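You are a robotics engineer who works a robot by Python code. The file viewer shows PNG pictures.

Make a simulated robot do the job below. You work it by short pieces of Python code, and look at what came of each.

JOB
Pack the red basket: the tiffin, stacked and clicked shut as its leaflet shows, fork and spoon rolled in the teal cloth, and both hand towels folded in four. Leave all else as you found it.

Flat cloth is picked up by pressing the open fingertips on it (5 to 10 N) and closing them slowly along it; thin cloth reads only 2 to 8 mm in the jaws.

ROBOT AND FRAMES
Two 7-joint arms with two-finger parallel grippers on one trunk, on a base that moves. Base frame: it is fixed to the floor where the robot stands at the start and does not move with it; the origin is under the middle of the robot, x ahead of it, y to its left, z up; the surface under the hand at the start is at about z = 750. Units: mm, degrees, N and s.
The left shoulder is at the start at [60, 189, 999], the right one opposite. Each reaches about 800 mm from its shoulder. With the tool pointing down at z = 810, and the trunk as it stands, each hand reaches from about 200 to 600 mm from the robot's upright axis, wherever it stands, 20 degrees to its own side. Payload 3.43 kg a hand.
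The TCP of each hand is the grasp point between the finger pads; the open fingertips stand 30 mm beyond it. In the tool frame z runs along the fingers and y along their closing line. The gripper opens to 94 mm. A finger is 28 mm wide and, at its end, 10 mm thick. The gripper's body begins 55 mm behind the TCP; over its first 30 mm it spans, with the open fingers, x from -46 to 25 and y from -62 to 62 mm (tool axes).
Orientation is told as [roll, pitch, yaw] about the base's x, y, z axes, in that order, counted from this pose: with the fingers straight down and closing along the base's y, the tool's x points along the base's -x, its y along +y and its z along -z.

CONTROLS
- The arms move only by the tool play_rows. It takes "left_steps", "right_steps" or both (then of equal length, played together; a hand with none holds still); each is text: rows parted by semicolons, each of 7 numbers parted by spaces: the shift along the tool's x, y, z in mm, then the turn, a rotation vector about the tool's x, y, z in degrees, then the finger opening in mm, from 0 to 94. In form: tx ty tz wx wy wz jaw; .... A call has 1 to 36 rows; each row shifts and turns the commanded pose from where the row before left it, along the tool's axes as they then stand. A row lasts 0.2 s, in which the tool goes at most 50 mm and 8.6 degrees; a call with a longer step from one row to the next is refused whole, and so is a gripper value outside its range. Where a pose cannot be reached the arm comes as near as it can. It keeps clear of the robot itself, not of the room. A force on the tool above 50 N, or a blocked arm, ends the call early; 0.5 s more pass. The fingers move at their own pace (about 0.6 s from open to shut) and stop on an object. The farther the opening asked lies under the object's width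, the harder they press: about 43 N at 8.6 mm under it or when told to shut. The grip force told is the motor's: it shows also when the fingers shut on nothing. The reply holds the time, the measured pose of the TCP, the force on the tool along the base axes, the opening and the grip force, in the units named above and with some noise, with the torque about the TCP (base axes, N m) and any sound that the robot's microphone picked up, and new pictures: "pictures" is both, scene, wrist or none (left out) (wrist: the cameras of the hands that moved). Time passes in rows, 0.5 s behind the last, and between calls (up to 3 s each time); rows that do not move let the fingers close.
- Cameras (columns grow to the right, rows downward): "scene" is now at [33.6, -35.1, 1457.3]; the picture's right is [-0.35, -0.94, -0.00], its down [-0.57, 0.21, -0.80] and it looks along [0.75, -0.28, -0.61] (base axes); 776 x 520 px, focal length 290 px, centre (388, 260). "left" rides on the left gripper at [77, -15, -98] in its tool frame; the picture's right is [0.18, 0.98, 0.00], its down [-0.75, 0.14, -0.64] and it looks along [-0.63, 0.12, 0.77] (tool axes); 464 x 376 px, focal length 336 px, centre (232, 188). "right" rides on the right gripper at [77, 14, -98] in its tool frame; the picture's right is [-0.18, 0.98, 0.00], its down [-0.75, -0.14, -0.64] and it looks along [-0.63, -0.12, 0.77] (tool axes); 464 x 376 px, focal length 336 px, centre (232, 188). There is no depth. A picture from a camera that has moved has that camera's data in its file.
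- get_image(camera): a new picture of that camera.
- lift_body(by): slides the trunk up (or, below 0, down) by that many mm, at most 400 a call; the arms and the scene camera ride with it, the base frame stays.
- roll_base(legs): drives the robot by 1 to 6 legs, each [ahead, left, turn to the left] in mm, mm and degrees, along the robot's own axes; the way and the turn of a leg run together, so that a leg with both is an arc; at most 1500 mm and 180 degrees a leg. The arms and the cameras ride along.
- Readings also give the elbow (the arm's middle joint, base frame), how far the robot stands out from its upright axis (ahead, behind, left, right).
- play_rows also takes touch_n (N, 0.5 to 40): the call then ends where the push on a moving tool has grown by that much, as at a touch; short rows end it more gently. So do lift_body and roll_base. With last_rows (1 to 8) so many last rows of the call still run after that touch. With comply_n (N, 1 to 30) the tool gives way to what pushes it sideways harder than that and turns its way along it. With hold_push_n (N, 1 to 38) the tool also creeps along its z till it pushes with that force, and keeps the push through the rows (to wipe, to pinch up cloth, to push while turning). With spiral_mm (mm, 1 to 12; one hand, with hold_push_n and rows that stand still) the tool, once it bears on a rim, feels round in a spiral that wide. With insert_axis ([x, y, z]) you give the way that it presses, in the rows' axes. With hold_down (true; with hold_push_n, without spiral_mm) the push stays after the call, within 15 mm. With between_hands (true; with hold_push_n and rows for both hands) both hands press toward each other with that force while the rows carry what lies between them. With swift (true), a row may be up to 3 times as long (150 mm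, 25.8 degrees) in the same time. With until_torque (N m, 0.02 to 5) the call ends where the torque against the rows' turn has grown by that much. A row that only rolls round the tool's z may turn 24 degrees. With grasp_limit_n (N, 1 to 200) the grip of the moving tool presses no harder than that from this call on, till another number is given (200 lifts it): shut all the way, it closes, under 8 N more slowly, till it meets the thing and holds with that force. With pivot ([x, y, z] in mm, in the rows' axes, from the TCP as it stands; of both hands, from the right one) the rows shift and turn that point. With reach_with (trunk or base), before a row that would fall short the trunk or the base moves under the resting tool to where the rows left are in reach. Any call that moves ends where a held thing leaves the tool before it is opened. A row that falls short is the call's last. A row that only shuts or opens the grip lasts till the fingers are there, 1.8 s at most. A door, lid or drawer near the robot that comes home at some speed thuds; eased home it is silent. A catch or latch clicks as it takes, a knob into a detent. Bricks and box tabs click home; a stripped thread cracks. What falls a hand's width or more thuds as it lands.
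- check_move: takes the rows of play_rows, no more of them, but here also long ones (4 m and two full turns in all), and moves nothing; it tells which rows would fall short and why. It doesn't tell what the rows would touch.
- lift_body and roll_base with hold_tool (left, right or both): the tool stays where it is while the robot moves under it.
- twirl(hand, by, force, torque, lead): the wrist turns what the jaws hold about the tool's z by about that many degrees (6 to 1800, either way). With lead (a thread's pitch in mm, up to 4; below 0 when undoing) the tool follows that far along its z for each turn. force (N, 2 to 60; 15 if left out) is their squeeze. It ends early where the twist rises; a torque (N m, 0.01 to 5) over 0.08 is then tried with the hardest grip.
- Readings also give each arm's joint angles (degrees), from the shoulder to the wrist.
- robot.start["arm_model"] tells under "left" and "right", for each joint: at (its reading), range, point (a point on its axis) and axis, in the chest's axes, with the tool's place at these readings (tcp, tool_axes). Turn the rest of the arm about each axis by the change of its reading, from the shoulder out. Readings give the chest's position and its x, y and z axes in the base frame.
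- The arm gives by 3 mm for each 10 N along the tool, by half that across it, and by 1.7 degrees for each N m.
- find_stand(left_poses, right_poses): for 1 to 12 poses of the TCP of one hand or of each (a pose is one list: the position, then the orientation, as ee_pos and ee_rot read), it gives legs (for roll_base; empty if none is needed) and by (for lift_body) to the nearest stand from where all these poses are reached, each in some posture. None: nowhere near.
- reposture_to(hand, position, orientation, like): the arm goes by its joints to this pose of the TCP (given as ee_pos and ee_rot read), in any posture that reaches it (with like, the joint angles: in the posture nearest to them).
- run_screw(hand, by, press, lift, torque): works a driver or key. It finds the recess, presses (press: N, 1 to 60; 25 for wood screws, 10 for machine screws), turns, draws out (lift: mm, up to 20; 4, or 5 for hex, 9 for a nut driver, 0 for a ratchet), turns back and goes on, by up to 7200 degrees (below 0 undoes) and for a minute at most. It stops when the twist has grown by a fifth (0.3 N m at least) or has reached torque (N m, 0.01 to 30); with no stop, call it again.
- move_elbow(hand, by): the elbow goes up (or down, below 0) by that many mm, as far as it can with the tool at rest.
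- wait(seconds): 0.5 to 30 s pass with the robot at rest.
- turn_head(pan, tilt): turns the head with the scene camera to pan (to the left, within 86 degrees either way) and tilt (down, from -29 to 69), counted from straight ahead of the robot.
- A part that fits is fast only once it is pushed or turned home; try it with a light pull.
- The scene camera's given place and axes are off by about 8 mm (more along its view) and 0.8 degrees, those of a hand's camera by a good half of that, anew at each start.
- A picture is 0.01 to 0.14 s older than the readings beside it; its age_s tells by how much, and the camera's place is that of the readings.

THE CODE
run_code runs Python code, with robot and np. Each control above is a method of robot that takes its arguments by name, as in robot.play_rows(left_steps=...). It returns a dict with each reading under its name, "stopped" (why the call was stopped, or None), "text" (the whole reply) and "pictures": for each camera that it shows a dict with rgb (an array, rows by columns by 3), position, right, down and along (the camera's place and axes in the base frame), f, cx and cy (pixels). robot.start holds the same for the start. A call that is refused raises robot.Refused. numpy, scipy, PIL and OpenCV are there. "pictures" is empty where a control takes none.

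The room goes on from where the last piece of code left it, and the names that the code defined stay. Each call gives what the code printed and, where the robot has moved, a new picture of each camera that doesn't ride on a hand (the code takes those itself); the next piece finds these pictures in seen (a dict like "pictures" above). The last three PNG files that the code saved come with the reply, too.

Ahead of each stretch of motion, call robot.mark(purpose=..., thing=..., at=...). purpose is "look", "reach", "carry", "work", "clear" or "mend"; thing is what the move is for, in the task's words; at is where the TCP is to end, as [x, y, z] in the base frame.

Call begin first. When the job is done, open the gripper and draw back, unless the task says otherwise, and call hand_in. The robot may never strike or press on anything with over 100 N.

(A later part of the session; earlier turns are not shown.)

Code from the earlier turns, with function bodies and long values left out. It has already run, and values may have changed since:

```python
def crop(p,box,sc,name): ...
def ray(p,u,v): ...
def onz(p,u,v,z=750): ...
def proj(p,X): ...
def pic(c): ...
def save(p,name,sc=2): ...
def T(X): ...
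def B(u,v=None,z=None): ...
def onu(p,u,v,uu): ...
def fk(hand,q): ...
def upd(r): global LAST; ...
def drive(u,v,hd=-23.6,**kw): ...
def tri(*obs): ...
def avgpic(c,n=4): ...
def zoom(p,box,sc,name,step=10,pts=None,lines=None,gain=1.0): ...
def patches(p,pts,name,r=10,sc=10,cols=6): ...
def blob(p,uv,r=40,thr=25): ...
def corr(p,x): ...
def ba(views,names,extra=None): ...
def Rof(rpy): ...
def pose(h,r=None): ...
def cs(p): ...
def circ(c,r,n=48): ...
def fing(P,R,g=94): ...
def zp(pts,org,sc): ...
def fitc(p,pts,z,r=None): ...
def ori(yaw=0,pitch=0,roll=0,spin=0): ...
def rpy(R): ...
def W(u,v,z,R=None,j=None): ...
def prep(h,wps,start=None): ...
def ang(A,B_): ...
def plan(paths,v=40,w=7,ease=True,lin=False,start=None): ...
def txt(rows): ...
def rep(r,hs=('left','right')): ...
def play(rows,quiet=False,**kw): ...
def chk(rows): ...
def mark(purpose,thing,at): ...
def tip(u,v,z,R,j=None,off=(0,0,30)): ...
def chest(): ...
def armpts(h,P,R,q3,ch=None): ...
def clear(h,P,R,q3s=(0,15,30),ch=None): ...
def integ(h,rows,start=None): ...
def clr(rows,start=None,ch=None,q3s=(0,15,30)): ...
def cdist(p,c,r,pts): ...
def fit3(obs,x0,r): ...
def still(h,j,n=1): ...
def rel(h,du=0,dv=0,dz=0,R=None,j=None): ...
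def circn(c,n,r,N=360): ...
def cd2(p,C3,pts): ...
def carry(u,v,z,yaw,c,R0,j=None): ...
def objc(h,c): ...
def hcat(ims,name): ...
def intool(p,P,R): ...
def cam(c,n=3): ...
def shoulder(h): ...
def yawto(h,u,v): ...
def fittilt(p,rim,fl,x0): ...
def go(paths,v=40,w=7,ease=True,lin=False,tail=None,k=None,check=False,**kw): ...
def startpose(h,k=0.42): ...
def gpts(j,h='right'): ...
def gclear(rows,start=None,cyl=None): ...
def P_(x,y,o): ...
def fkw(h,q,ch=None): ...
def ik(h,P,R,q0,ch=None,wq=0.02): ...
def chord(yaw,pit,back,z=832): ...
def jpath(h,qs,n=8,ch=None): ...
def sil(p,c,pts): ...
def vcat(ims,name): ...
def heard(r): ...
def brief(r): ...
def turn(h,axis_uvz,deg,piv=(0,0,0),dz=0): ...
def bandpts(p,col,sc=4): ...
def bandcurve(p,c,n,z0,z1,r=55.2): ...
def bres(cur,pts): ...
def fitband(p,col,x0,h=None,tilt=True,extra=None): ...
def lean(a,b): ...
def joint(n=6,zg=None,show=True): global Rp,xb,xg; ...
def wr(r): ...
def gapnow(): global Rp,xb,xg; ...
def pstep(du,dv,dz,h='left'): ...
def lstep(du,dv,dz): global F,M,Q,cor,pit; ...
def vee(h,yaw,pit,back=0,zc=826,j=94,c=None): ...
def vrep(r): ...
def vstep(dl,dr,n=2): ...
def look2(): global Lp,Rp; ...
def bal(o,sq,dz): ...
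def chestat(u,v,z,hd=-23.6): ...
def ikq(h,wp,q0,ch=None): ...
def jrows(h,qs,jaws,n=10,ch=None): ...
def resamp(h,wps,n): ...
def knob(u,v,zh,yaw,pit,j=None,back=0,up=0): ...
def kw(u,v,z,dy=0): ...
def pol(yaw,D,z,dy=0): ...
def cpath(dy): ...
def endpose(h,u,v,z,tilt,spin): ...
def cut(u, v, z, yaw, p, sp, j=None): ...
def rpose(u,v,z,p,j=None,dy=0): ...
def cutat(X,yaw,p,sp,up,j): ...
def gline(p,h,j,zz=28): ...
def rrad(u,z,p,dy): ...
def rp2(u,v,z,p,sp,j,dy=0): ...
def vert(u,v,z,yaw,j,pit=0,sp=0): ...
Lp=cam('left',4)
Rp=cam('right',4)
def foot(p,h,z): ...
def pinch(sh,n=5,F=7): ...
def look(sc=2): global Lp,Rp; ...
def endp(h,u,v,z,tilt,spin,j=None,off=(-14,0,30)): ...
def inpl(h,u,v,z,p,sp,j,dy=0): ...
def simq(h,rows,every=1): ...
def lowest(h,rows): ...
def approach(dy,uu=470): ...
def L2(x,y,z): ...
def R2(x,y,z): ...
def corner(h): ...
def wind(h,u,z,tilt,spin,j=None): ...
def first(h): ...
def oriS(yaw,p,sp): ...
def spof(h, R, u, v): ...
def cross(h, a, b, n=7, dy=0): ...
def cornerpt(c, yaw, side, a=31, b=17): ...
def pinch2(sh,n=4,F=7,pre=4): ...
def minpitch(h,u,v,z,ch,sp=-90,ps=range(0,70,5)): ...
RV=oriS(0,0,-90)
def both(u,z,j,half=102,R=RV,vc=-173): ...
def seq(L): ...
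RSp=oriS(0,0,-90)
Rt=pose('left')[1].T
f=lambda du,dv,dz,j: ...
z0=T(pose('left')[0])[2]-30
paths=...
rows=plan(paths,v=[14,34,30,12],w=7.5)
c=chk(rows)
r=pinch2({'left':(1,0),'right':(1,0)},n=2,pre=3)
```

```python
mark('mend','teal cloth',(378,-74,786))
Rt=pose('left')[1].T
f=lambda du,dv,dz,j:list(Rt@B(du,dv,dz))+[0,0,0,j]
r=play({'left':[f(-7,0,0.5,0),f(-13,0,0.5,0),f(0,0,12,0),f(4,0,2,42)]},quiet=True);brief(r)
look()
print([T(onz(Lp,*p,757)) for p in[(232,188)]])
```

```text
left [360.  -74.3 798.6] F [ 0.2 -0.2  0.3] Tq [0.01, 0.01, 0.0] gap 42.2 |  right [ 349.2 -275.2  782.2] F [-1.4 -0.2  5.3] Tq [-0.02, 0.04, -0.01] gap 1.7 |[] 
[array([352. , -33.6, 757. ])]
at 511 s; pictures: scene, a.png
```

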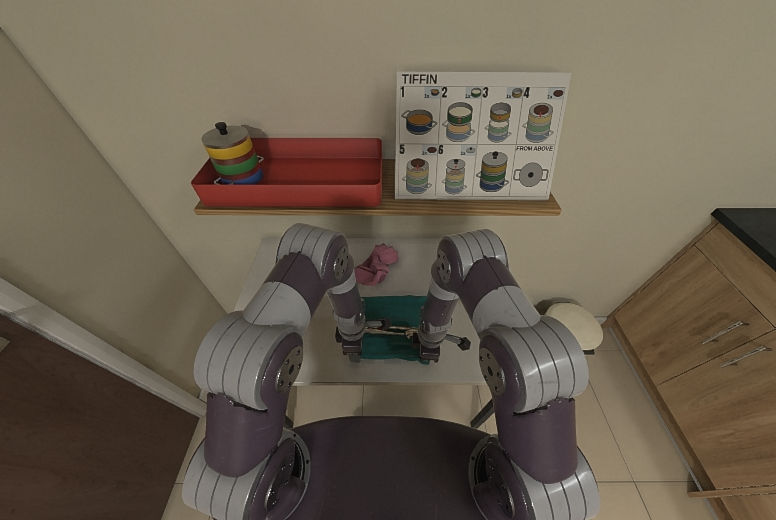

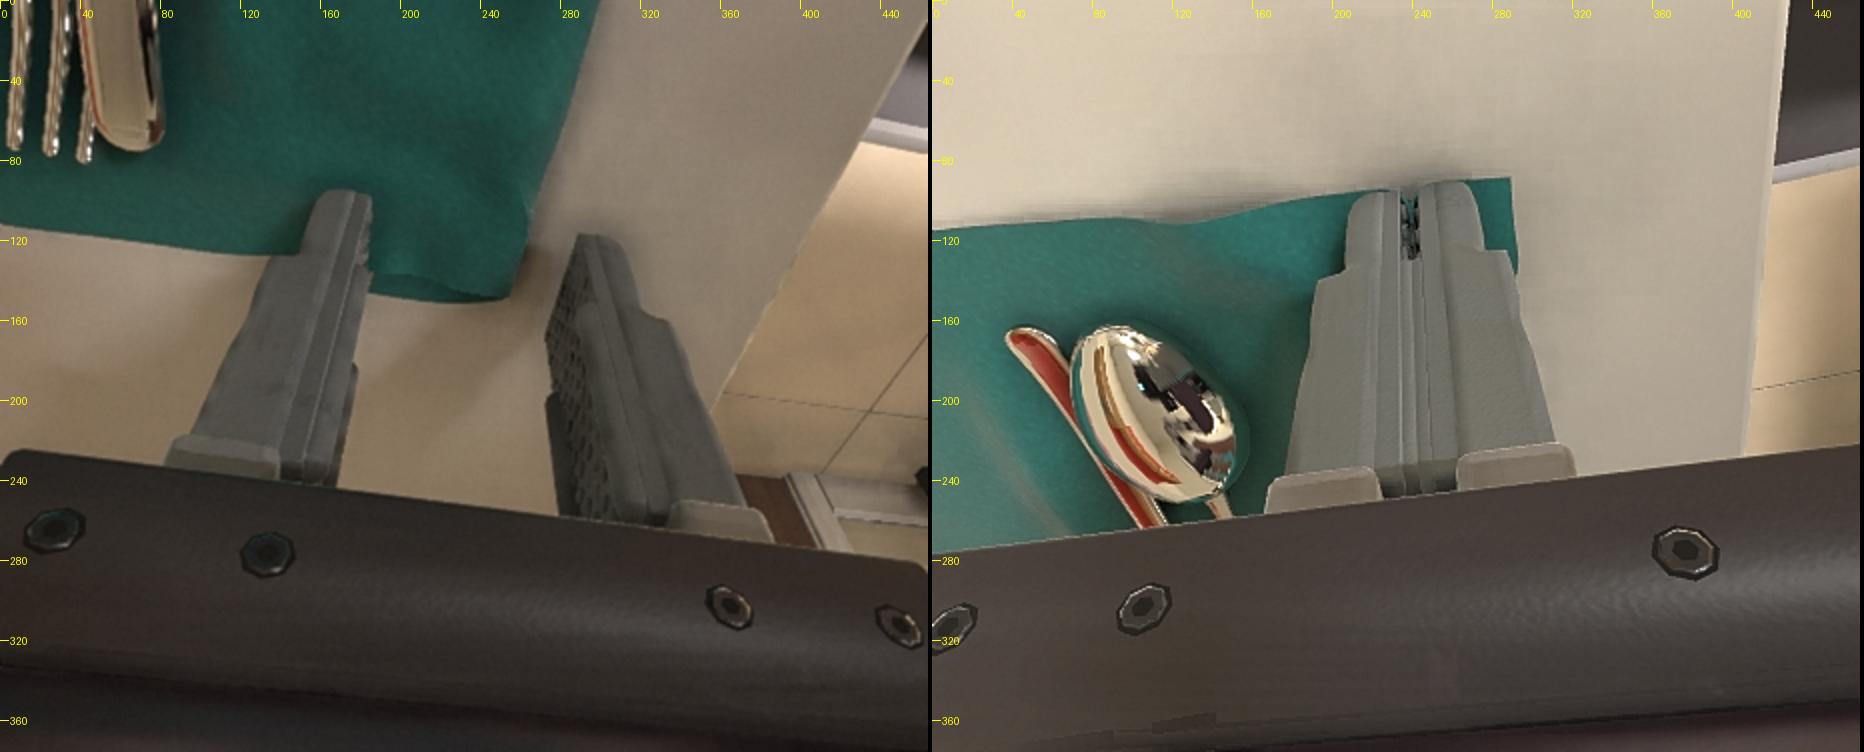

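```python
print([T(onz(Lp,*p,757)) for p in[(255,148),(186,146),(298,0)]])
r=go({'left':[tip(362,-74,758.5,RV,42)]},v=12,quiet=True)
r=pinch2({'left':(1,0)},n=3,pre=3);brief(r)
look()
```

```text
[array([345.8, -61.2, 757. ]), array([379.4, -55.9, 757. ]), array([ 345.2, -127.6,  757. ])]
  left [380.7 -73.9 785. ] F [-1.4 -0.6  7.2] Tq [0.03, -0.01, 0.01] gap 3.6 |  right [ 349.1 -275.3  782.2] F [-0.8  0.4  5.5] Tq [-0.03, 0.05, 0.0] gap 1.7 |[]
at 513 s; pictures: scene, a.png
```

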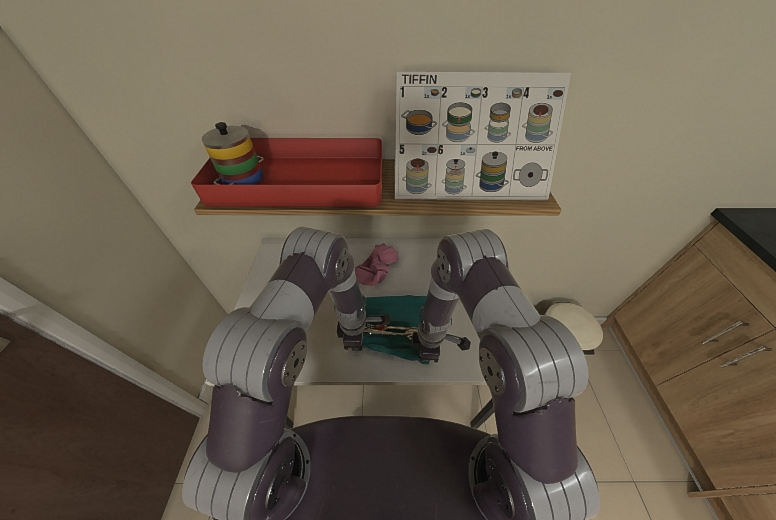

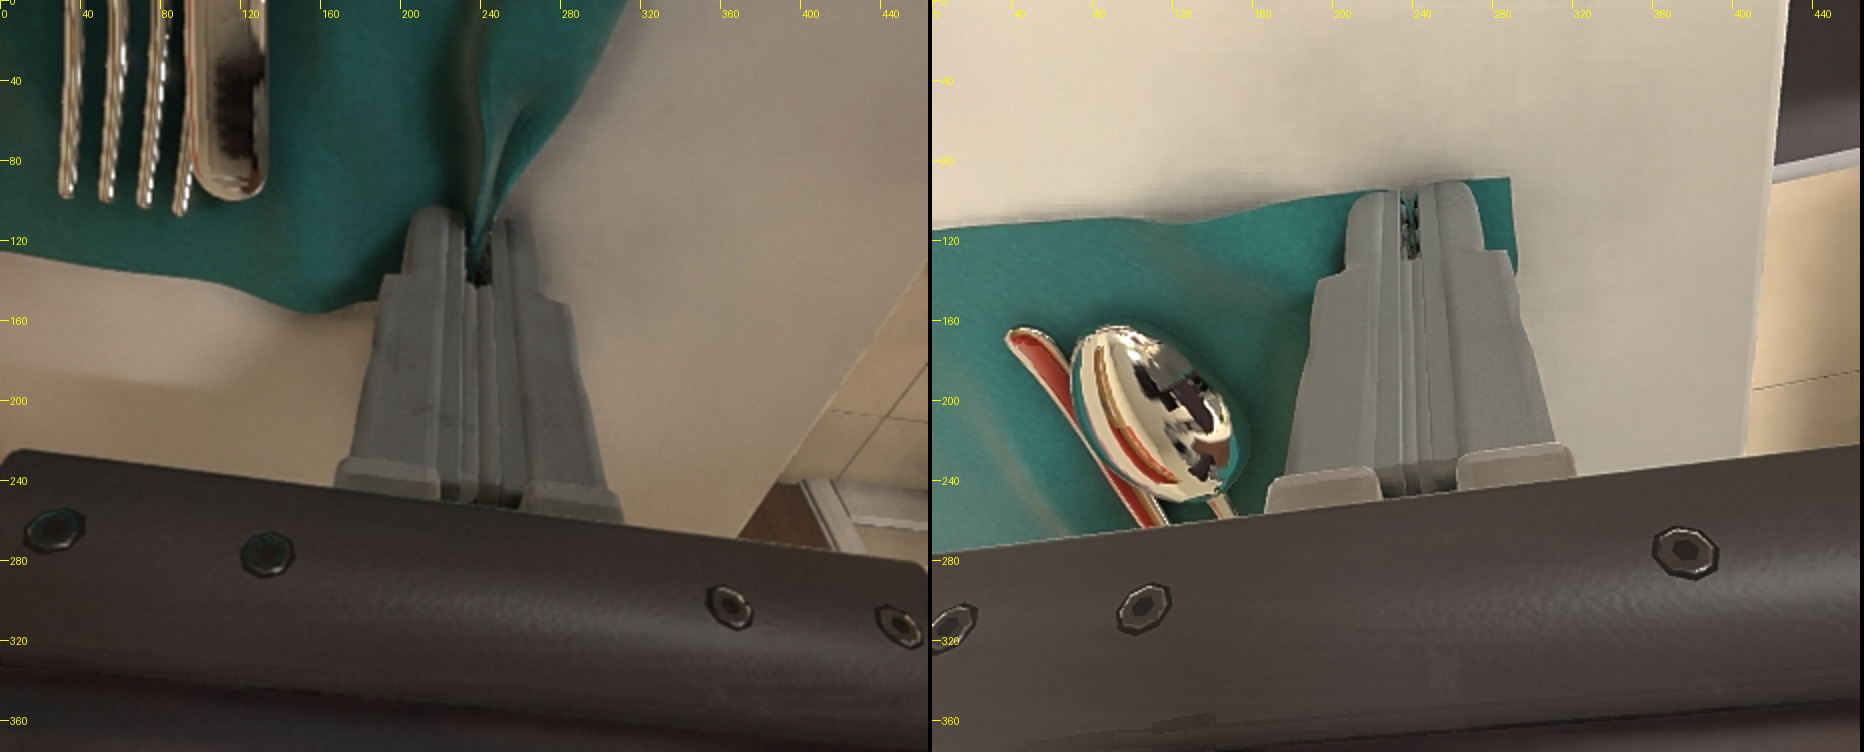

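```python
mark('work','fork and spoon rolled in the teal cloth',(465,-175,795))
paths={'left':[tip(390,-73,783,RV,0),tip(420,-72,799,RV,0),tip(452,-71,791,RV,0),tip(469,-71,770,RV,0)],
       'right':[tip(363,-277,784,oriS(-2,0,-90),0),tip(405,-278,801,RV,0),tip(445,-278,786,RV,0),tip(463,-278,763,RV,0)]}
r=go(paths,v=15,k=1,quiet=True);brief(r)
look()
S=cam('scene',4);zoom(S,(330,280,470,385),8,'s.png',step=10,gain=1.5)
```

```text
left [468.7 -71.  803.4] F [-1.3 -1.1  8.1] Tq [-0.14, 0.06, -0.03] gap 4.0 |  right [ 463.2 -278.1  793.6] F [-0.1  2.3  1.9] Tq [0.09, 0.01, -0.02] gap 1.7 |[]
at 516 s; pictures: scene, a.png, s.png
```

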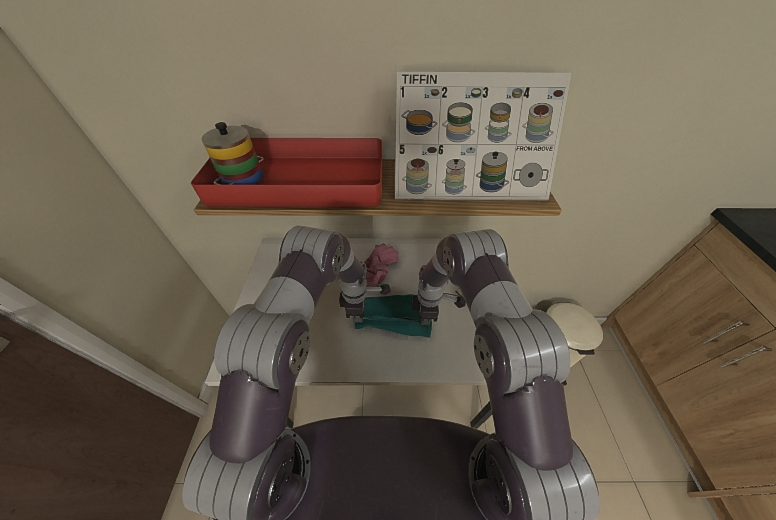

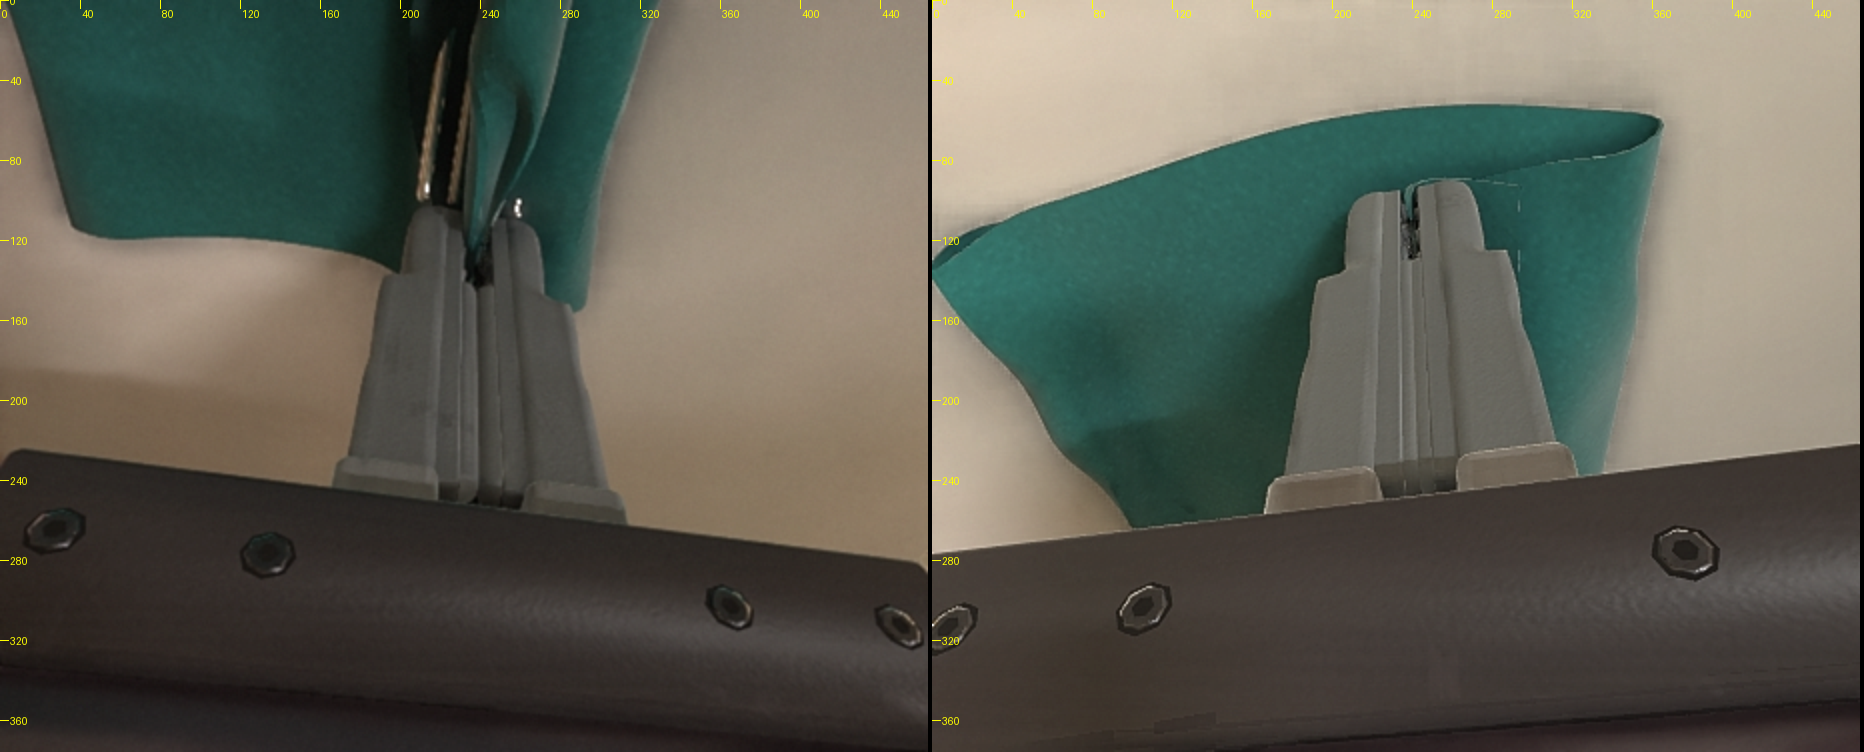

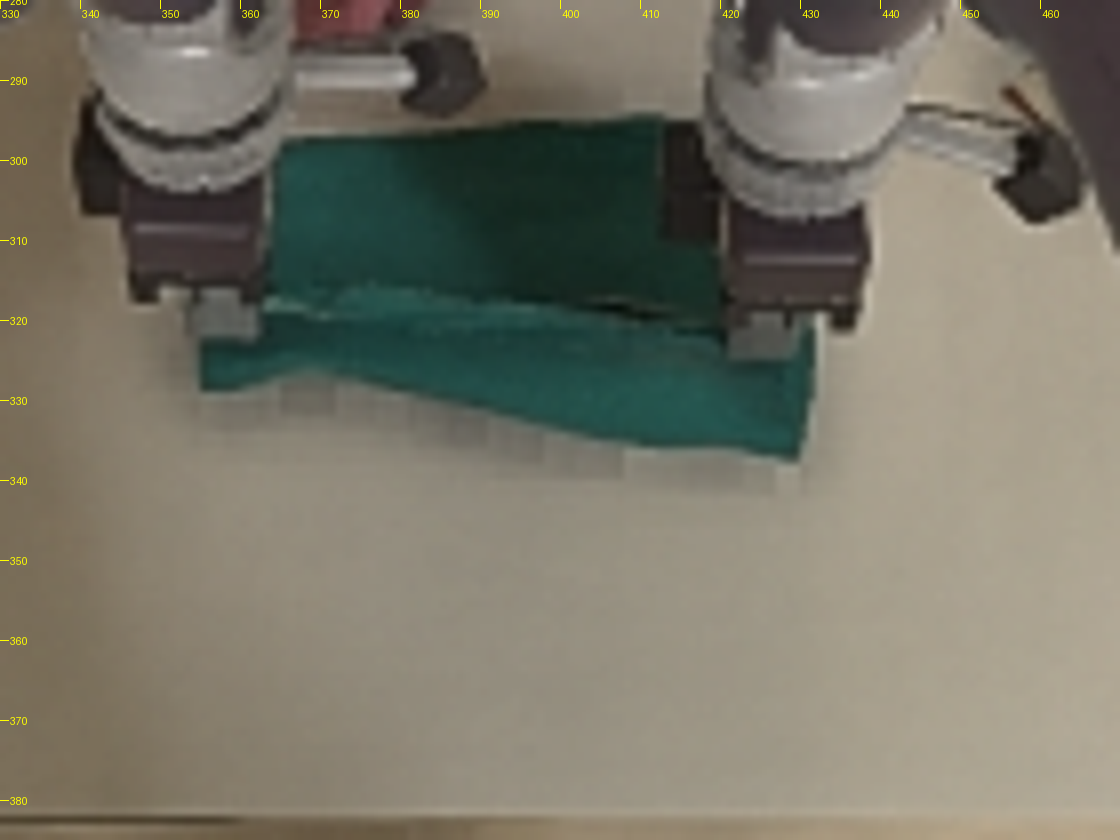

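```python
mark('reach','teal cloth',(540,-175,815))
paths={'left':[tip(469,-71,778,RV,14),tip(482,-71,780,RV,16),tip(500,-72,783,RV,18),tip(525,-76,790,RV,30),tip(535,-78,788,RV,36)],
       'right':[tip(463,-278,767,RV,13),tip(474,-278,768,RV,15),tip(492,-278,772,RV,18),tip(525,-280,784,RV,30),tip(538,-281,785,RV,36)]}
rows=plan(paths,v=[4,12,16,24,16],w=7.5,start={h:startpose(h) for h in paths})
for h in rows: rows[h]=[[0,0,-3 if h=='left' else -1,0,0,0,14]]+rows[h]
c=chk(rows);clr(rows)
if 'every row' in c['text']:
    r=play(rows,quiet=True);brief(r)
    look()
    S=cam('scene',4);zoom(S,(330,270,470,360),9,'s.png',step=10,gain=1.6)
```

```text
9 rows: every row is in reach
left clear min 35 at row 8 of 9, end 35; wrist dist max 515
right clear min 38 at row 8 of 9, end 38; wrist dist max 518
  left [535.7 -77.5 822. ] F [ 0.  -0.1  0.2] Tq [-0.01, -0.0, 0.02] gap 35.6 |  right [ 538.9 -281.9  814.9] F [ 0.1  0.  -0.1] Tq [-0.02, 0.0, -0.01] gap 35.6 |[]
at 518 s; pictures: scene, a.png, s.png
```

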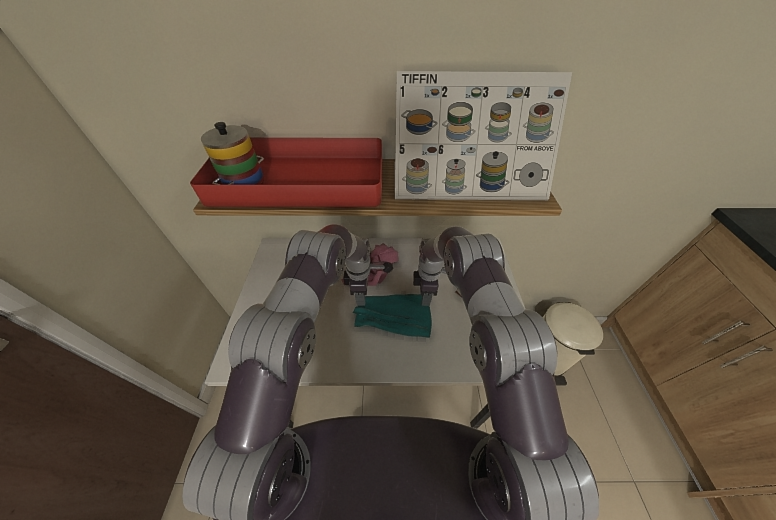

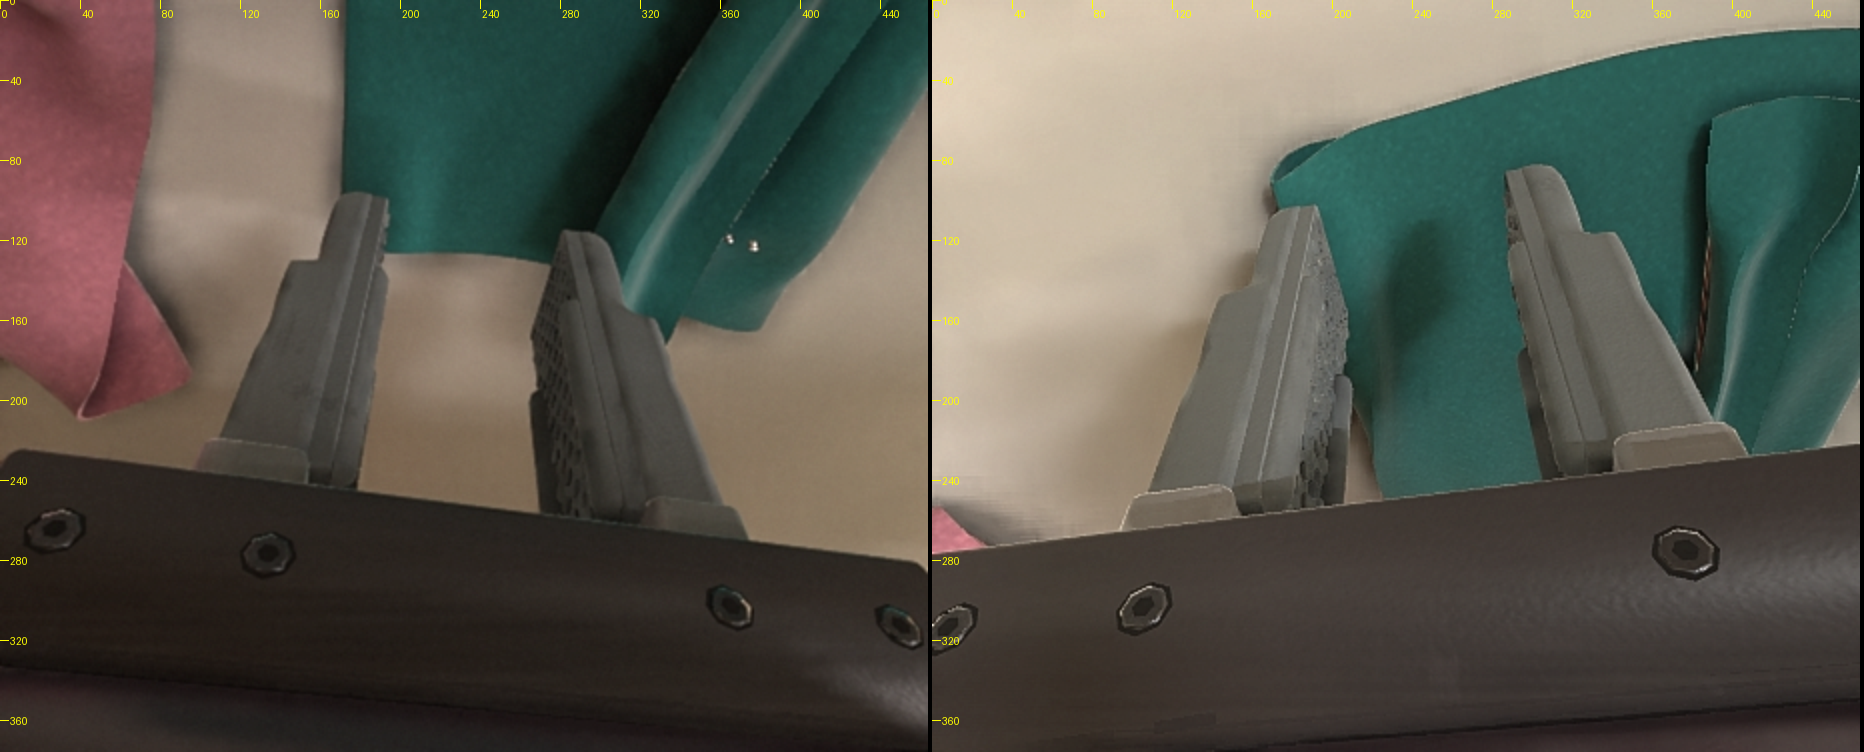

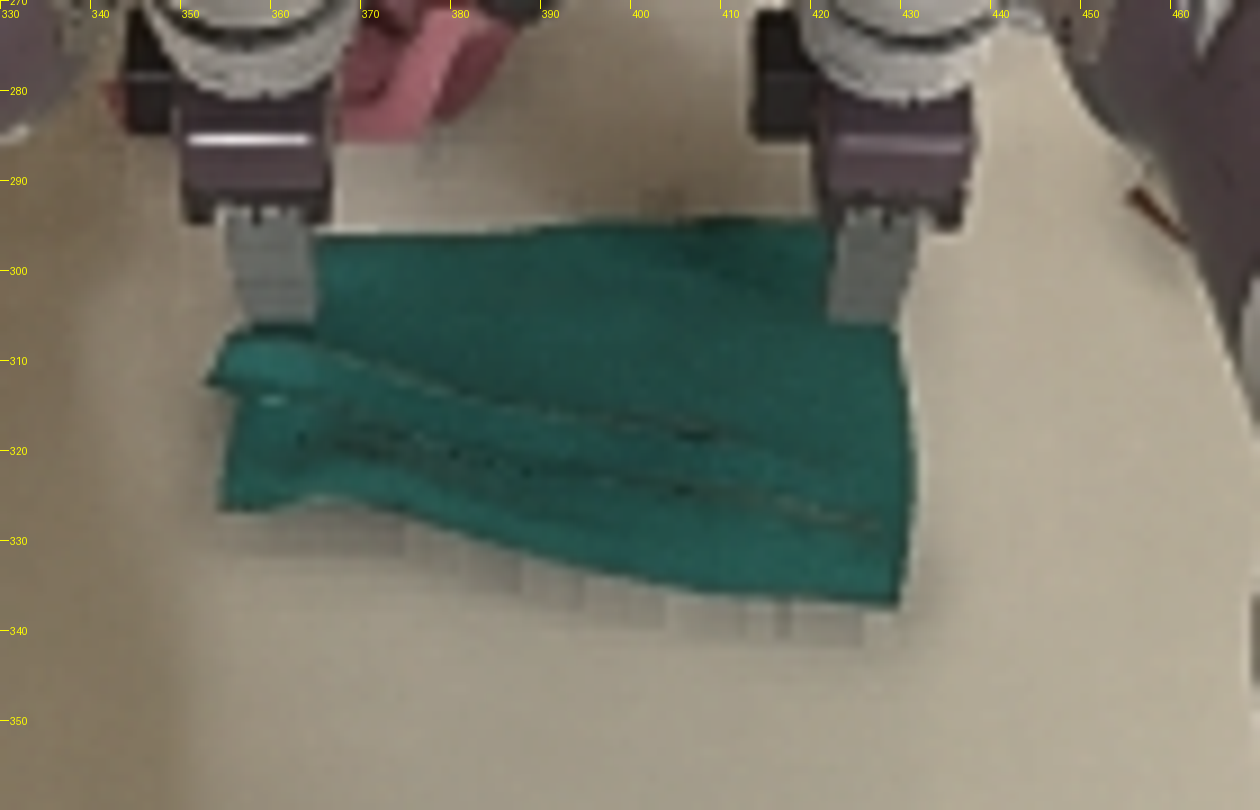

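```python
for z in(757,764):
    print('L',z,[T(onz(Lp,*p,z)) for p in[(172,0),(171,100),(192,126),(275,131),(298,115),(358,0),(364,119),(380,164)]])
for z in(753,761):
    print('R',z,[T(onz(Rp,*p,z)) for p in[(170,90),(205,67),(222,245),(300,40),(389,60),(381,180)]])
print('S',[T(onz(S,*p,755)) for p in[(366,296),(385,296),(400,294.6),(420,294.2)]])
hcat([zoom(Lp,(140,60,400,200),4,None,step=20,gain=1.8),zoom(Rp,(140,30,280,170),4,None,step=20,gain=1.6)],'a.png')
```

```text
L 757 [array([ 569.8, -116.8,  757. ]), array([566.6, -70.2, 757. ]), array([554.1, -57.1, 757. ]), array([508.5, -63.1, 757. ]), array([499.1, -75. , 757. ]), array([ 491.2, -132.4,  757. ]), array([463.5, -79.7, 757. ]), array([441. , -53.7, 757. ])]
L 764 [array([ 568.9, -118.3,  764. ]), array([565.8, -73.8, 764. ]), array([553.8, -61.2, 764. ]), array([510.2, -66.9, 764. ]), array([501.3, -78.3, 764. ]), array([ 493.7, -133.2,  764. ]), array([467.2, -82.8, 764. ]), array([445.7, -58. , 764. ])]
R 753 [array([ 572.8, -288.3,  753. ]), array([ 553.5, -296. ,  753. ]), array([ 571.4, -171. ,  753. ]), array([ 509.5, -299.9,  753. ]), array([ 470. , -283.6,  753. ]), array([ 466.8, -211.4,  753. ])]
R 761 [array([ 570.6, -291.5,  761. ]), array([ 552.3, -298.8,  761. ]), array([ 569.3, -180.2,  761. ]), array([ 510.6, -302.5,  761. ]), array([ 473.1, -287.1,  761. ]), array([ 470.1, -218.5,  761. ])]
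S [array([562.6, -84.7, 755. ]), array([ 564.3, -150.4,  755. ]), array([ 571.4, -202.3,  755. ]), array([ 574.8, -271.9,  755. ])]
at 518 s; pictures: a.png
```

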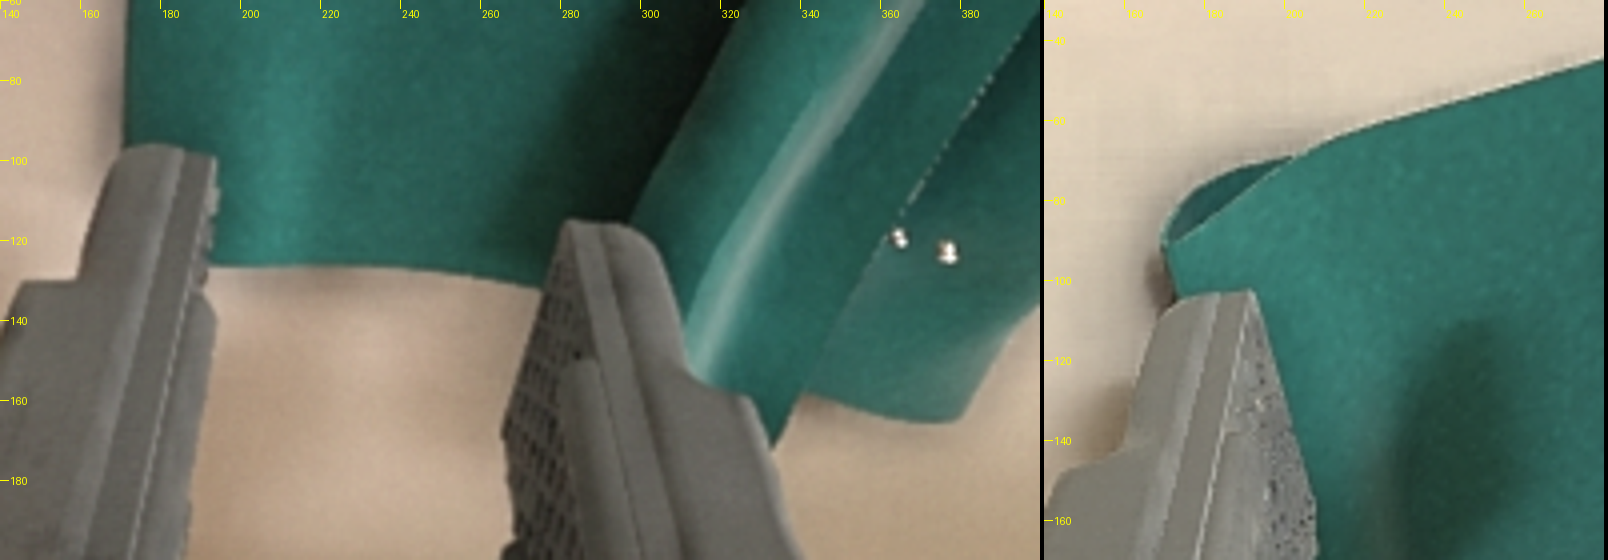

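```python
mark('mend','teal cloth',(556,-175,820))
RN=oriS(0,-1.5,-90)
paths={'left':[tip(563,-76,778,RN,26),tip(566,-76,759,RN,26)],'right':[tip(565,-278,777,RN,26),tip(568,-278,756,RN,26)]}
rows=plan(paths,v=[20,12],w=7.5);c=chk(rows);clr(rows)
if 'every row' in c['text']:
    r=play(rows,quiet=True)
    r=pinch2({'left':(-1,0),'right':(-1,0)},n=2,pre=3,F=6);brief(r)
    look()
```

```text
5 rows: every row is in reach
left clear min 23 at row 1 of 5, end 35; wrist dist max 557
right clear min 23 at row 1 of 5, end 36; wrist dist max 558
  left [556.7 -76.  787.2] F [1.1 0.2 5.6] Tq [0.02, -0.02, 0.0] gap 0.0 |  right [ 558.7 -277.   783.4] F [1.4 0.1 6.2] Tq [-0.05, -0.02, 0.0] gap 2.0 |[]
at 522 s; pictures: scene, a.png
```

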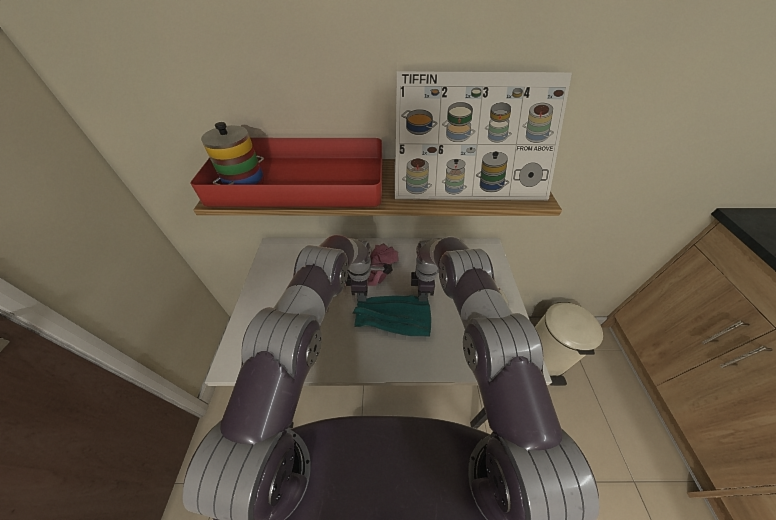

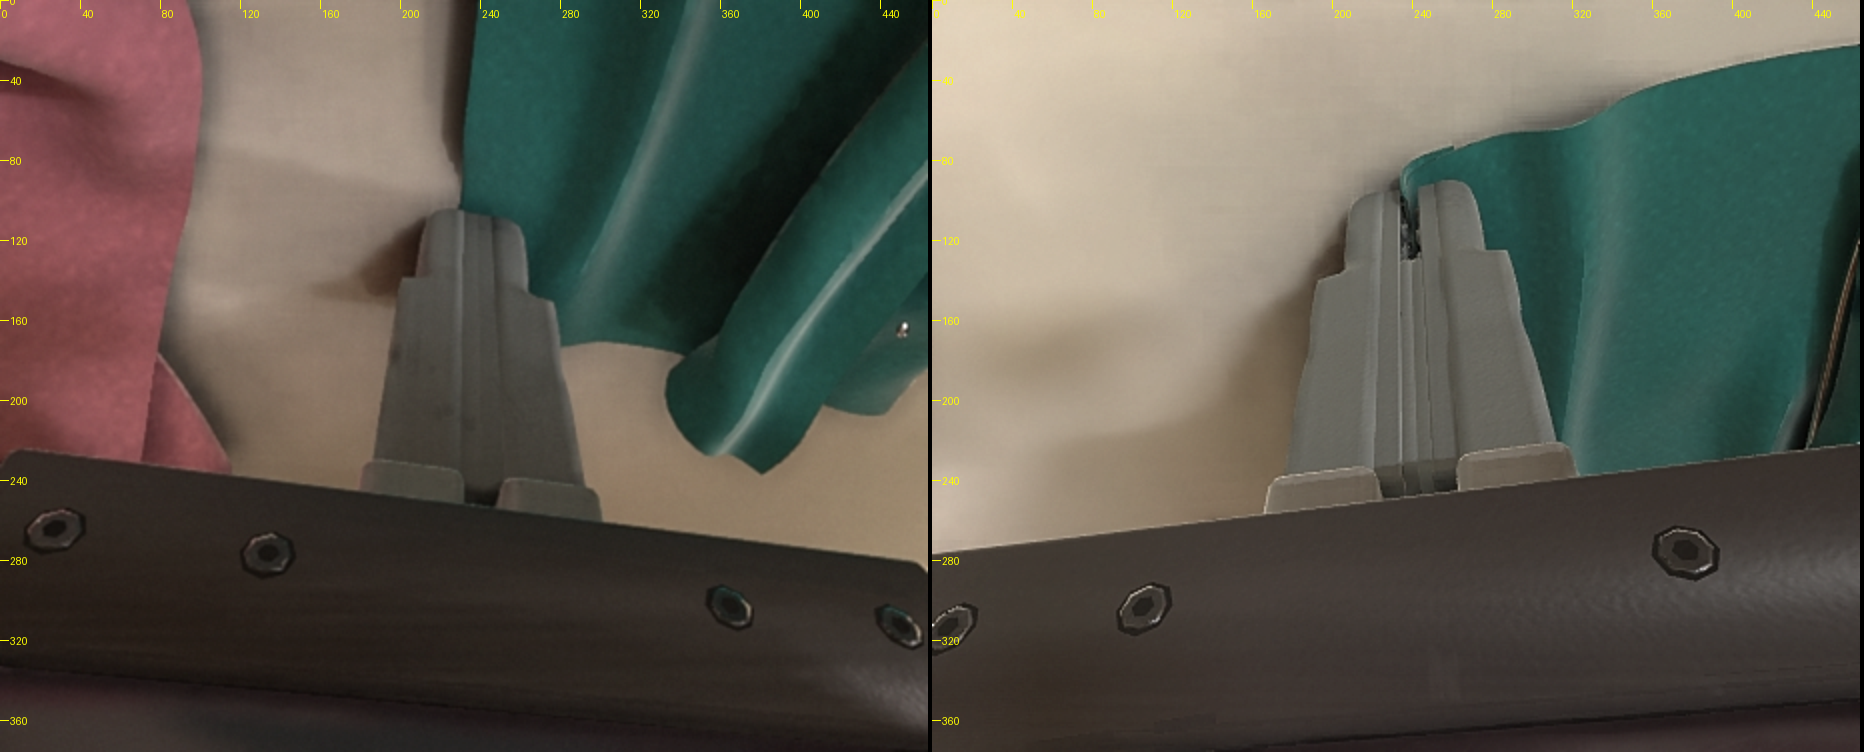

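```python
RP=oriS(0,0.8,-90)
rows=plan({'left':[tip(557,-76,770,RV,10),tip(556,-76,773,RP,28),tip(556,-76,759,RP,28)]},v=[12,3,12],start={'left':startpose('left')})
r=play(rows,quiet=True)
r=pinch2({'left':(-1,0)},n=2,pre=3,F=7);brief(r)
look()
```

```text
left [543.6 -76.2 787.2] F [ 1.7 -2.   6.5] Tq [-0.04, 0.07, 0.0] gap 1.7 |  right [ 558.2 -276.8  783.4] F [0.7 1.1 6.3] Tq [-0.04, 0.0, 0.0] gap 2.0 |[]
at 525 s; pictures: scene, a.png
```

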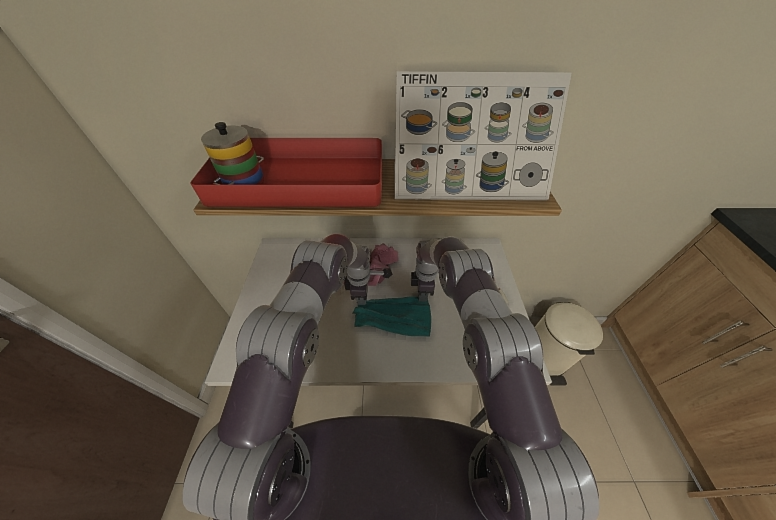

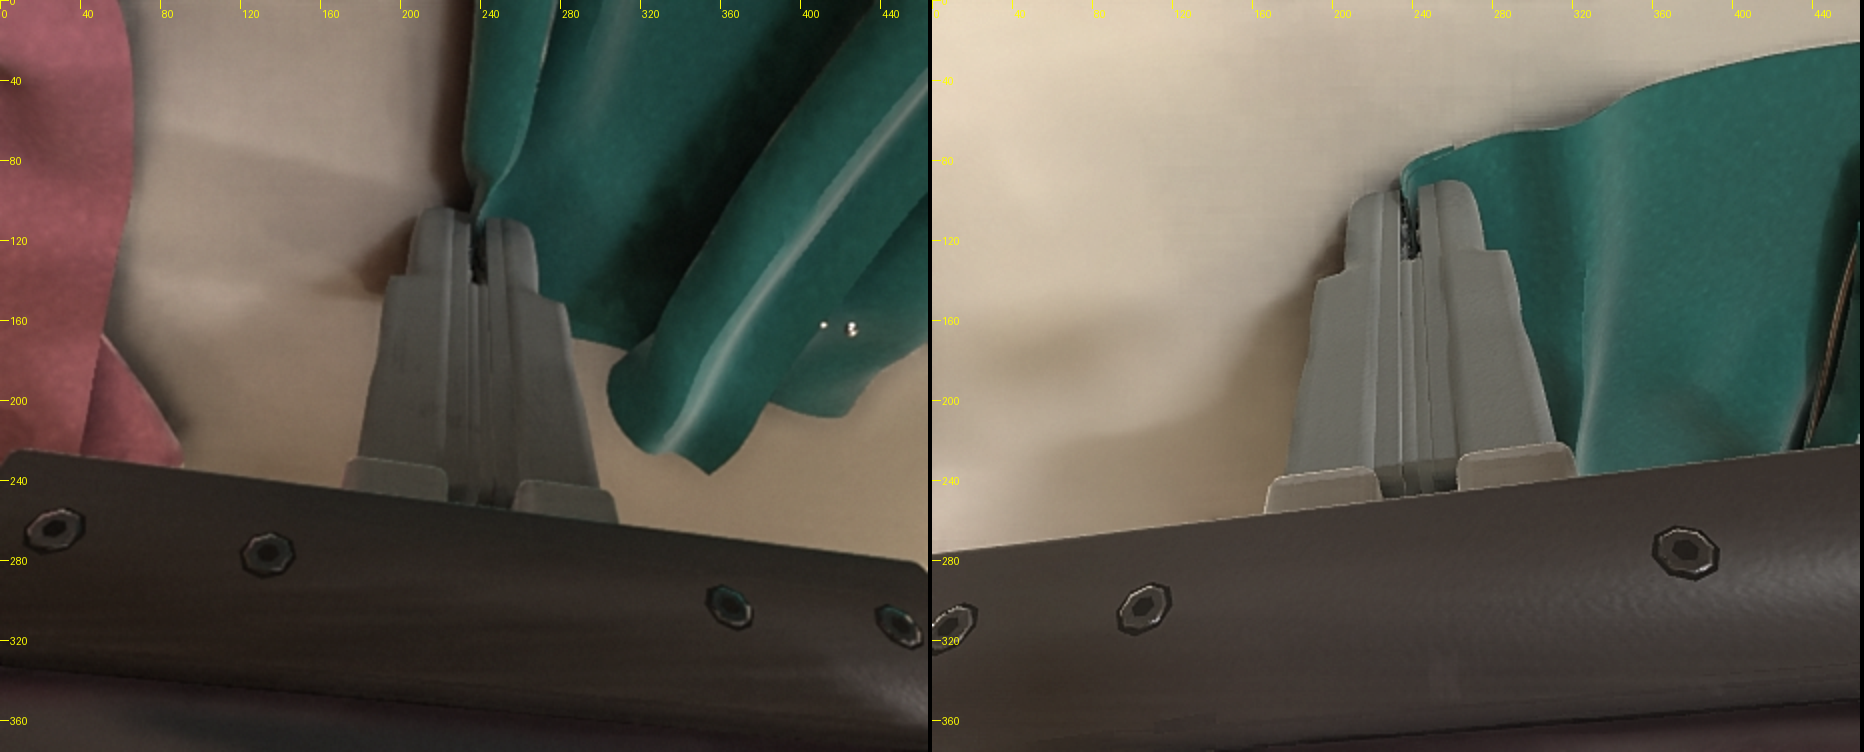

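```python
mark('work','fork and spoon rolled in the teal cloth',(535,-175,825))
paths={'left':[tip(543,-75,775,RV,0),tip(533,-74,796,RV,0)],'right':[tip(557,-277,773,RV,0),tip(545,-276,797,RV,0)]}
rows=plan(paths,v=12,start={h:startpose(h) for h in paths});c=chk(rows);clr(rows)
r=play(rows,quiet=True);brief(r)
look()
S=cam('scene',4);zoom(S,(330,270,470,360),9,'s.png',step=10,gain=1.6)
```

```text
6 rows: every row is in reach
left clear min 33 at row 4 of 6, end 33; wrist dist max 527
right clear min 24 at row 5 of 6, end 24; wrist dist max 547
  left [532.2 -73.7 826.6] F [ 0.5 -0.1  0. ] Tq [-0.02, 0.07, -0.01] gap 1.7 |  right [ 544.2 -276.4  827.5] F [-0.2  0.1 -0.3] Tq [-0.03, 0.01, -0.01] gap 2.0 |[]
at 527 s; pictures: scene, a.png, s.png
```

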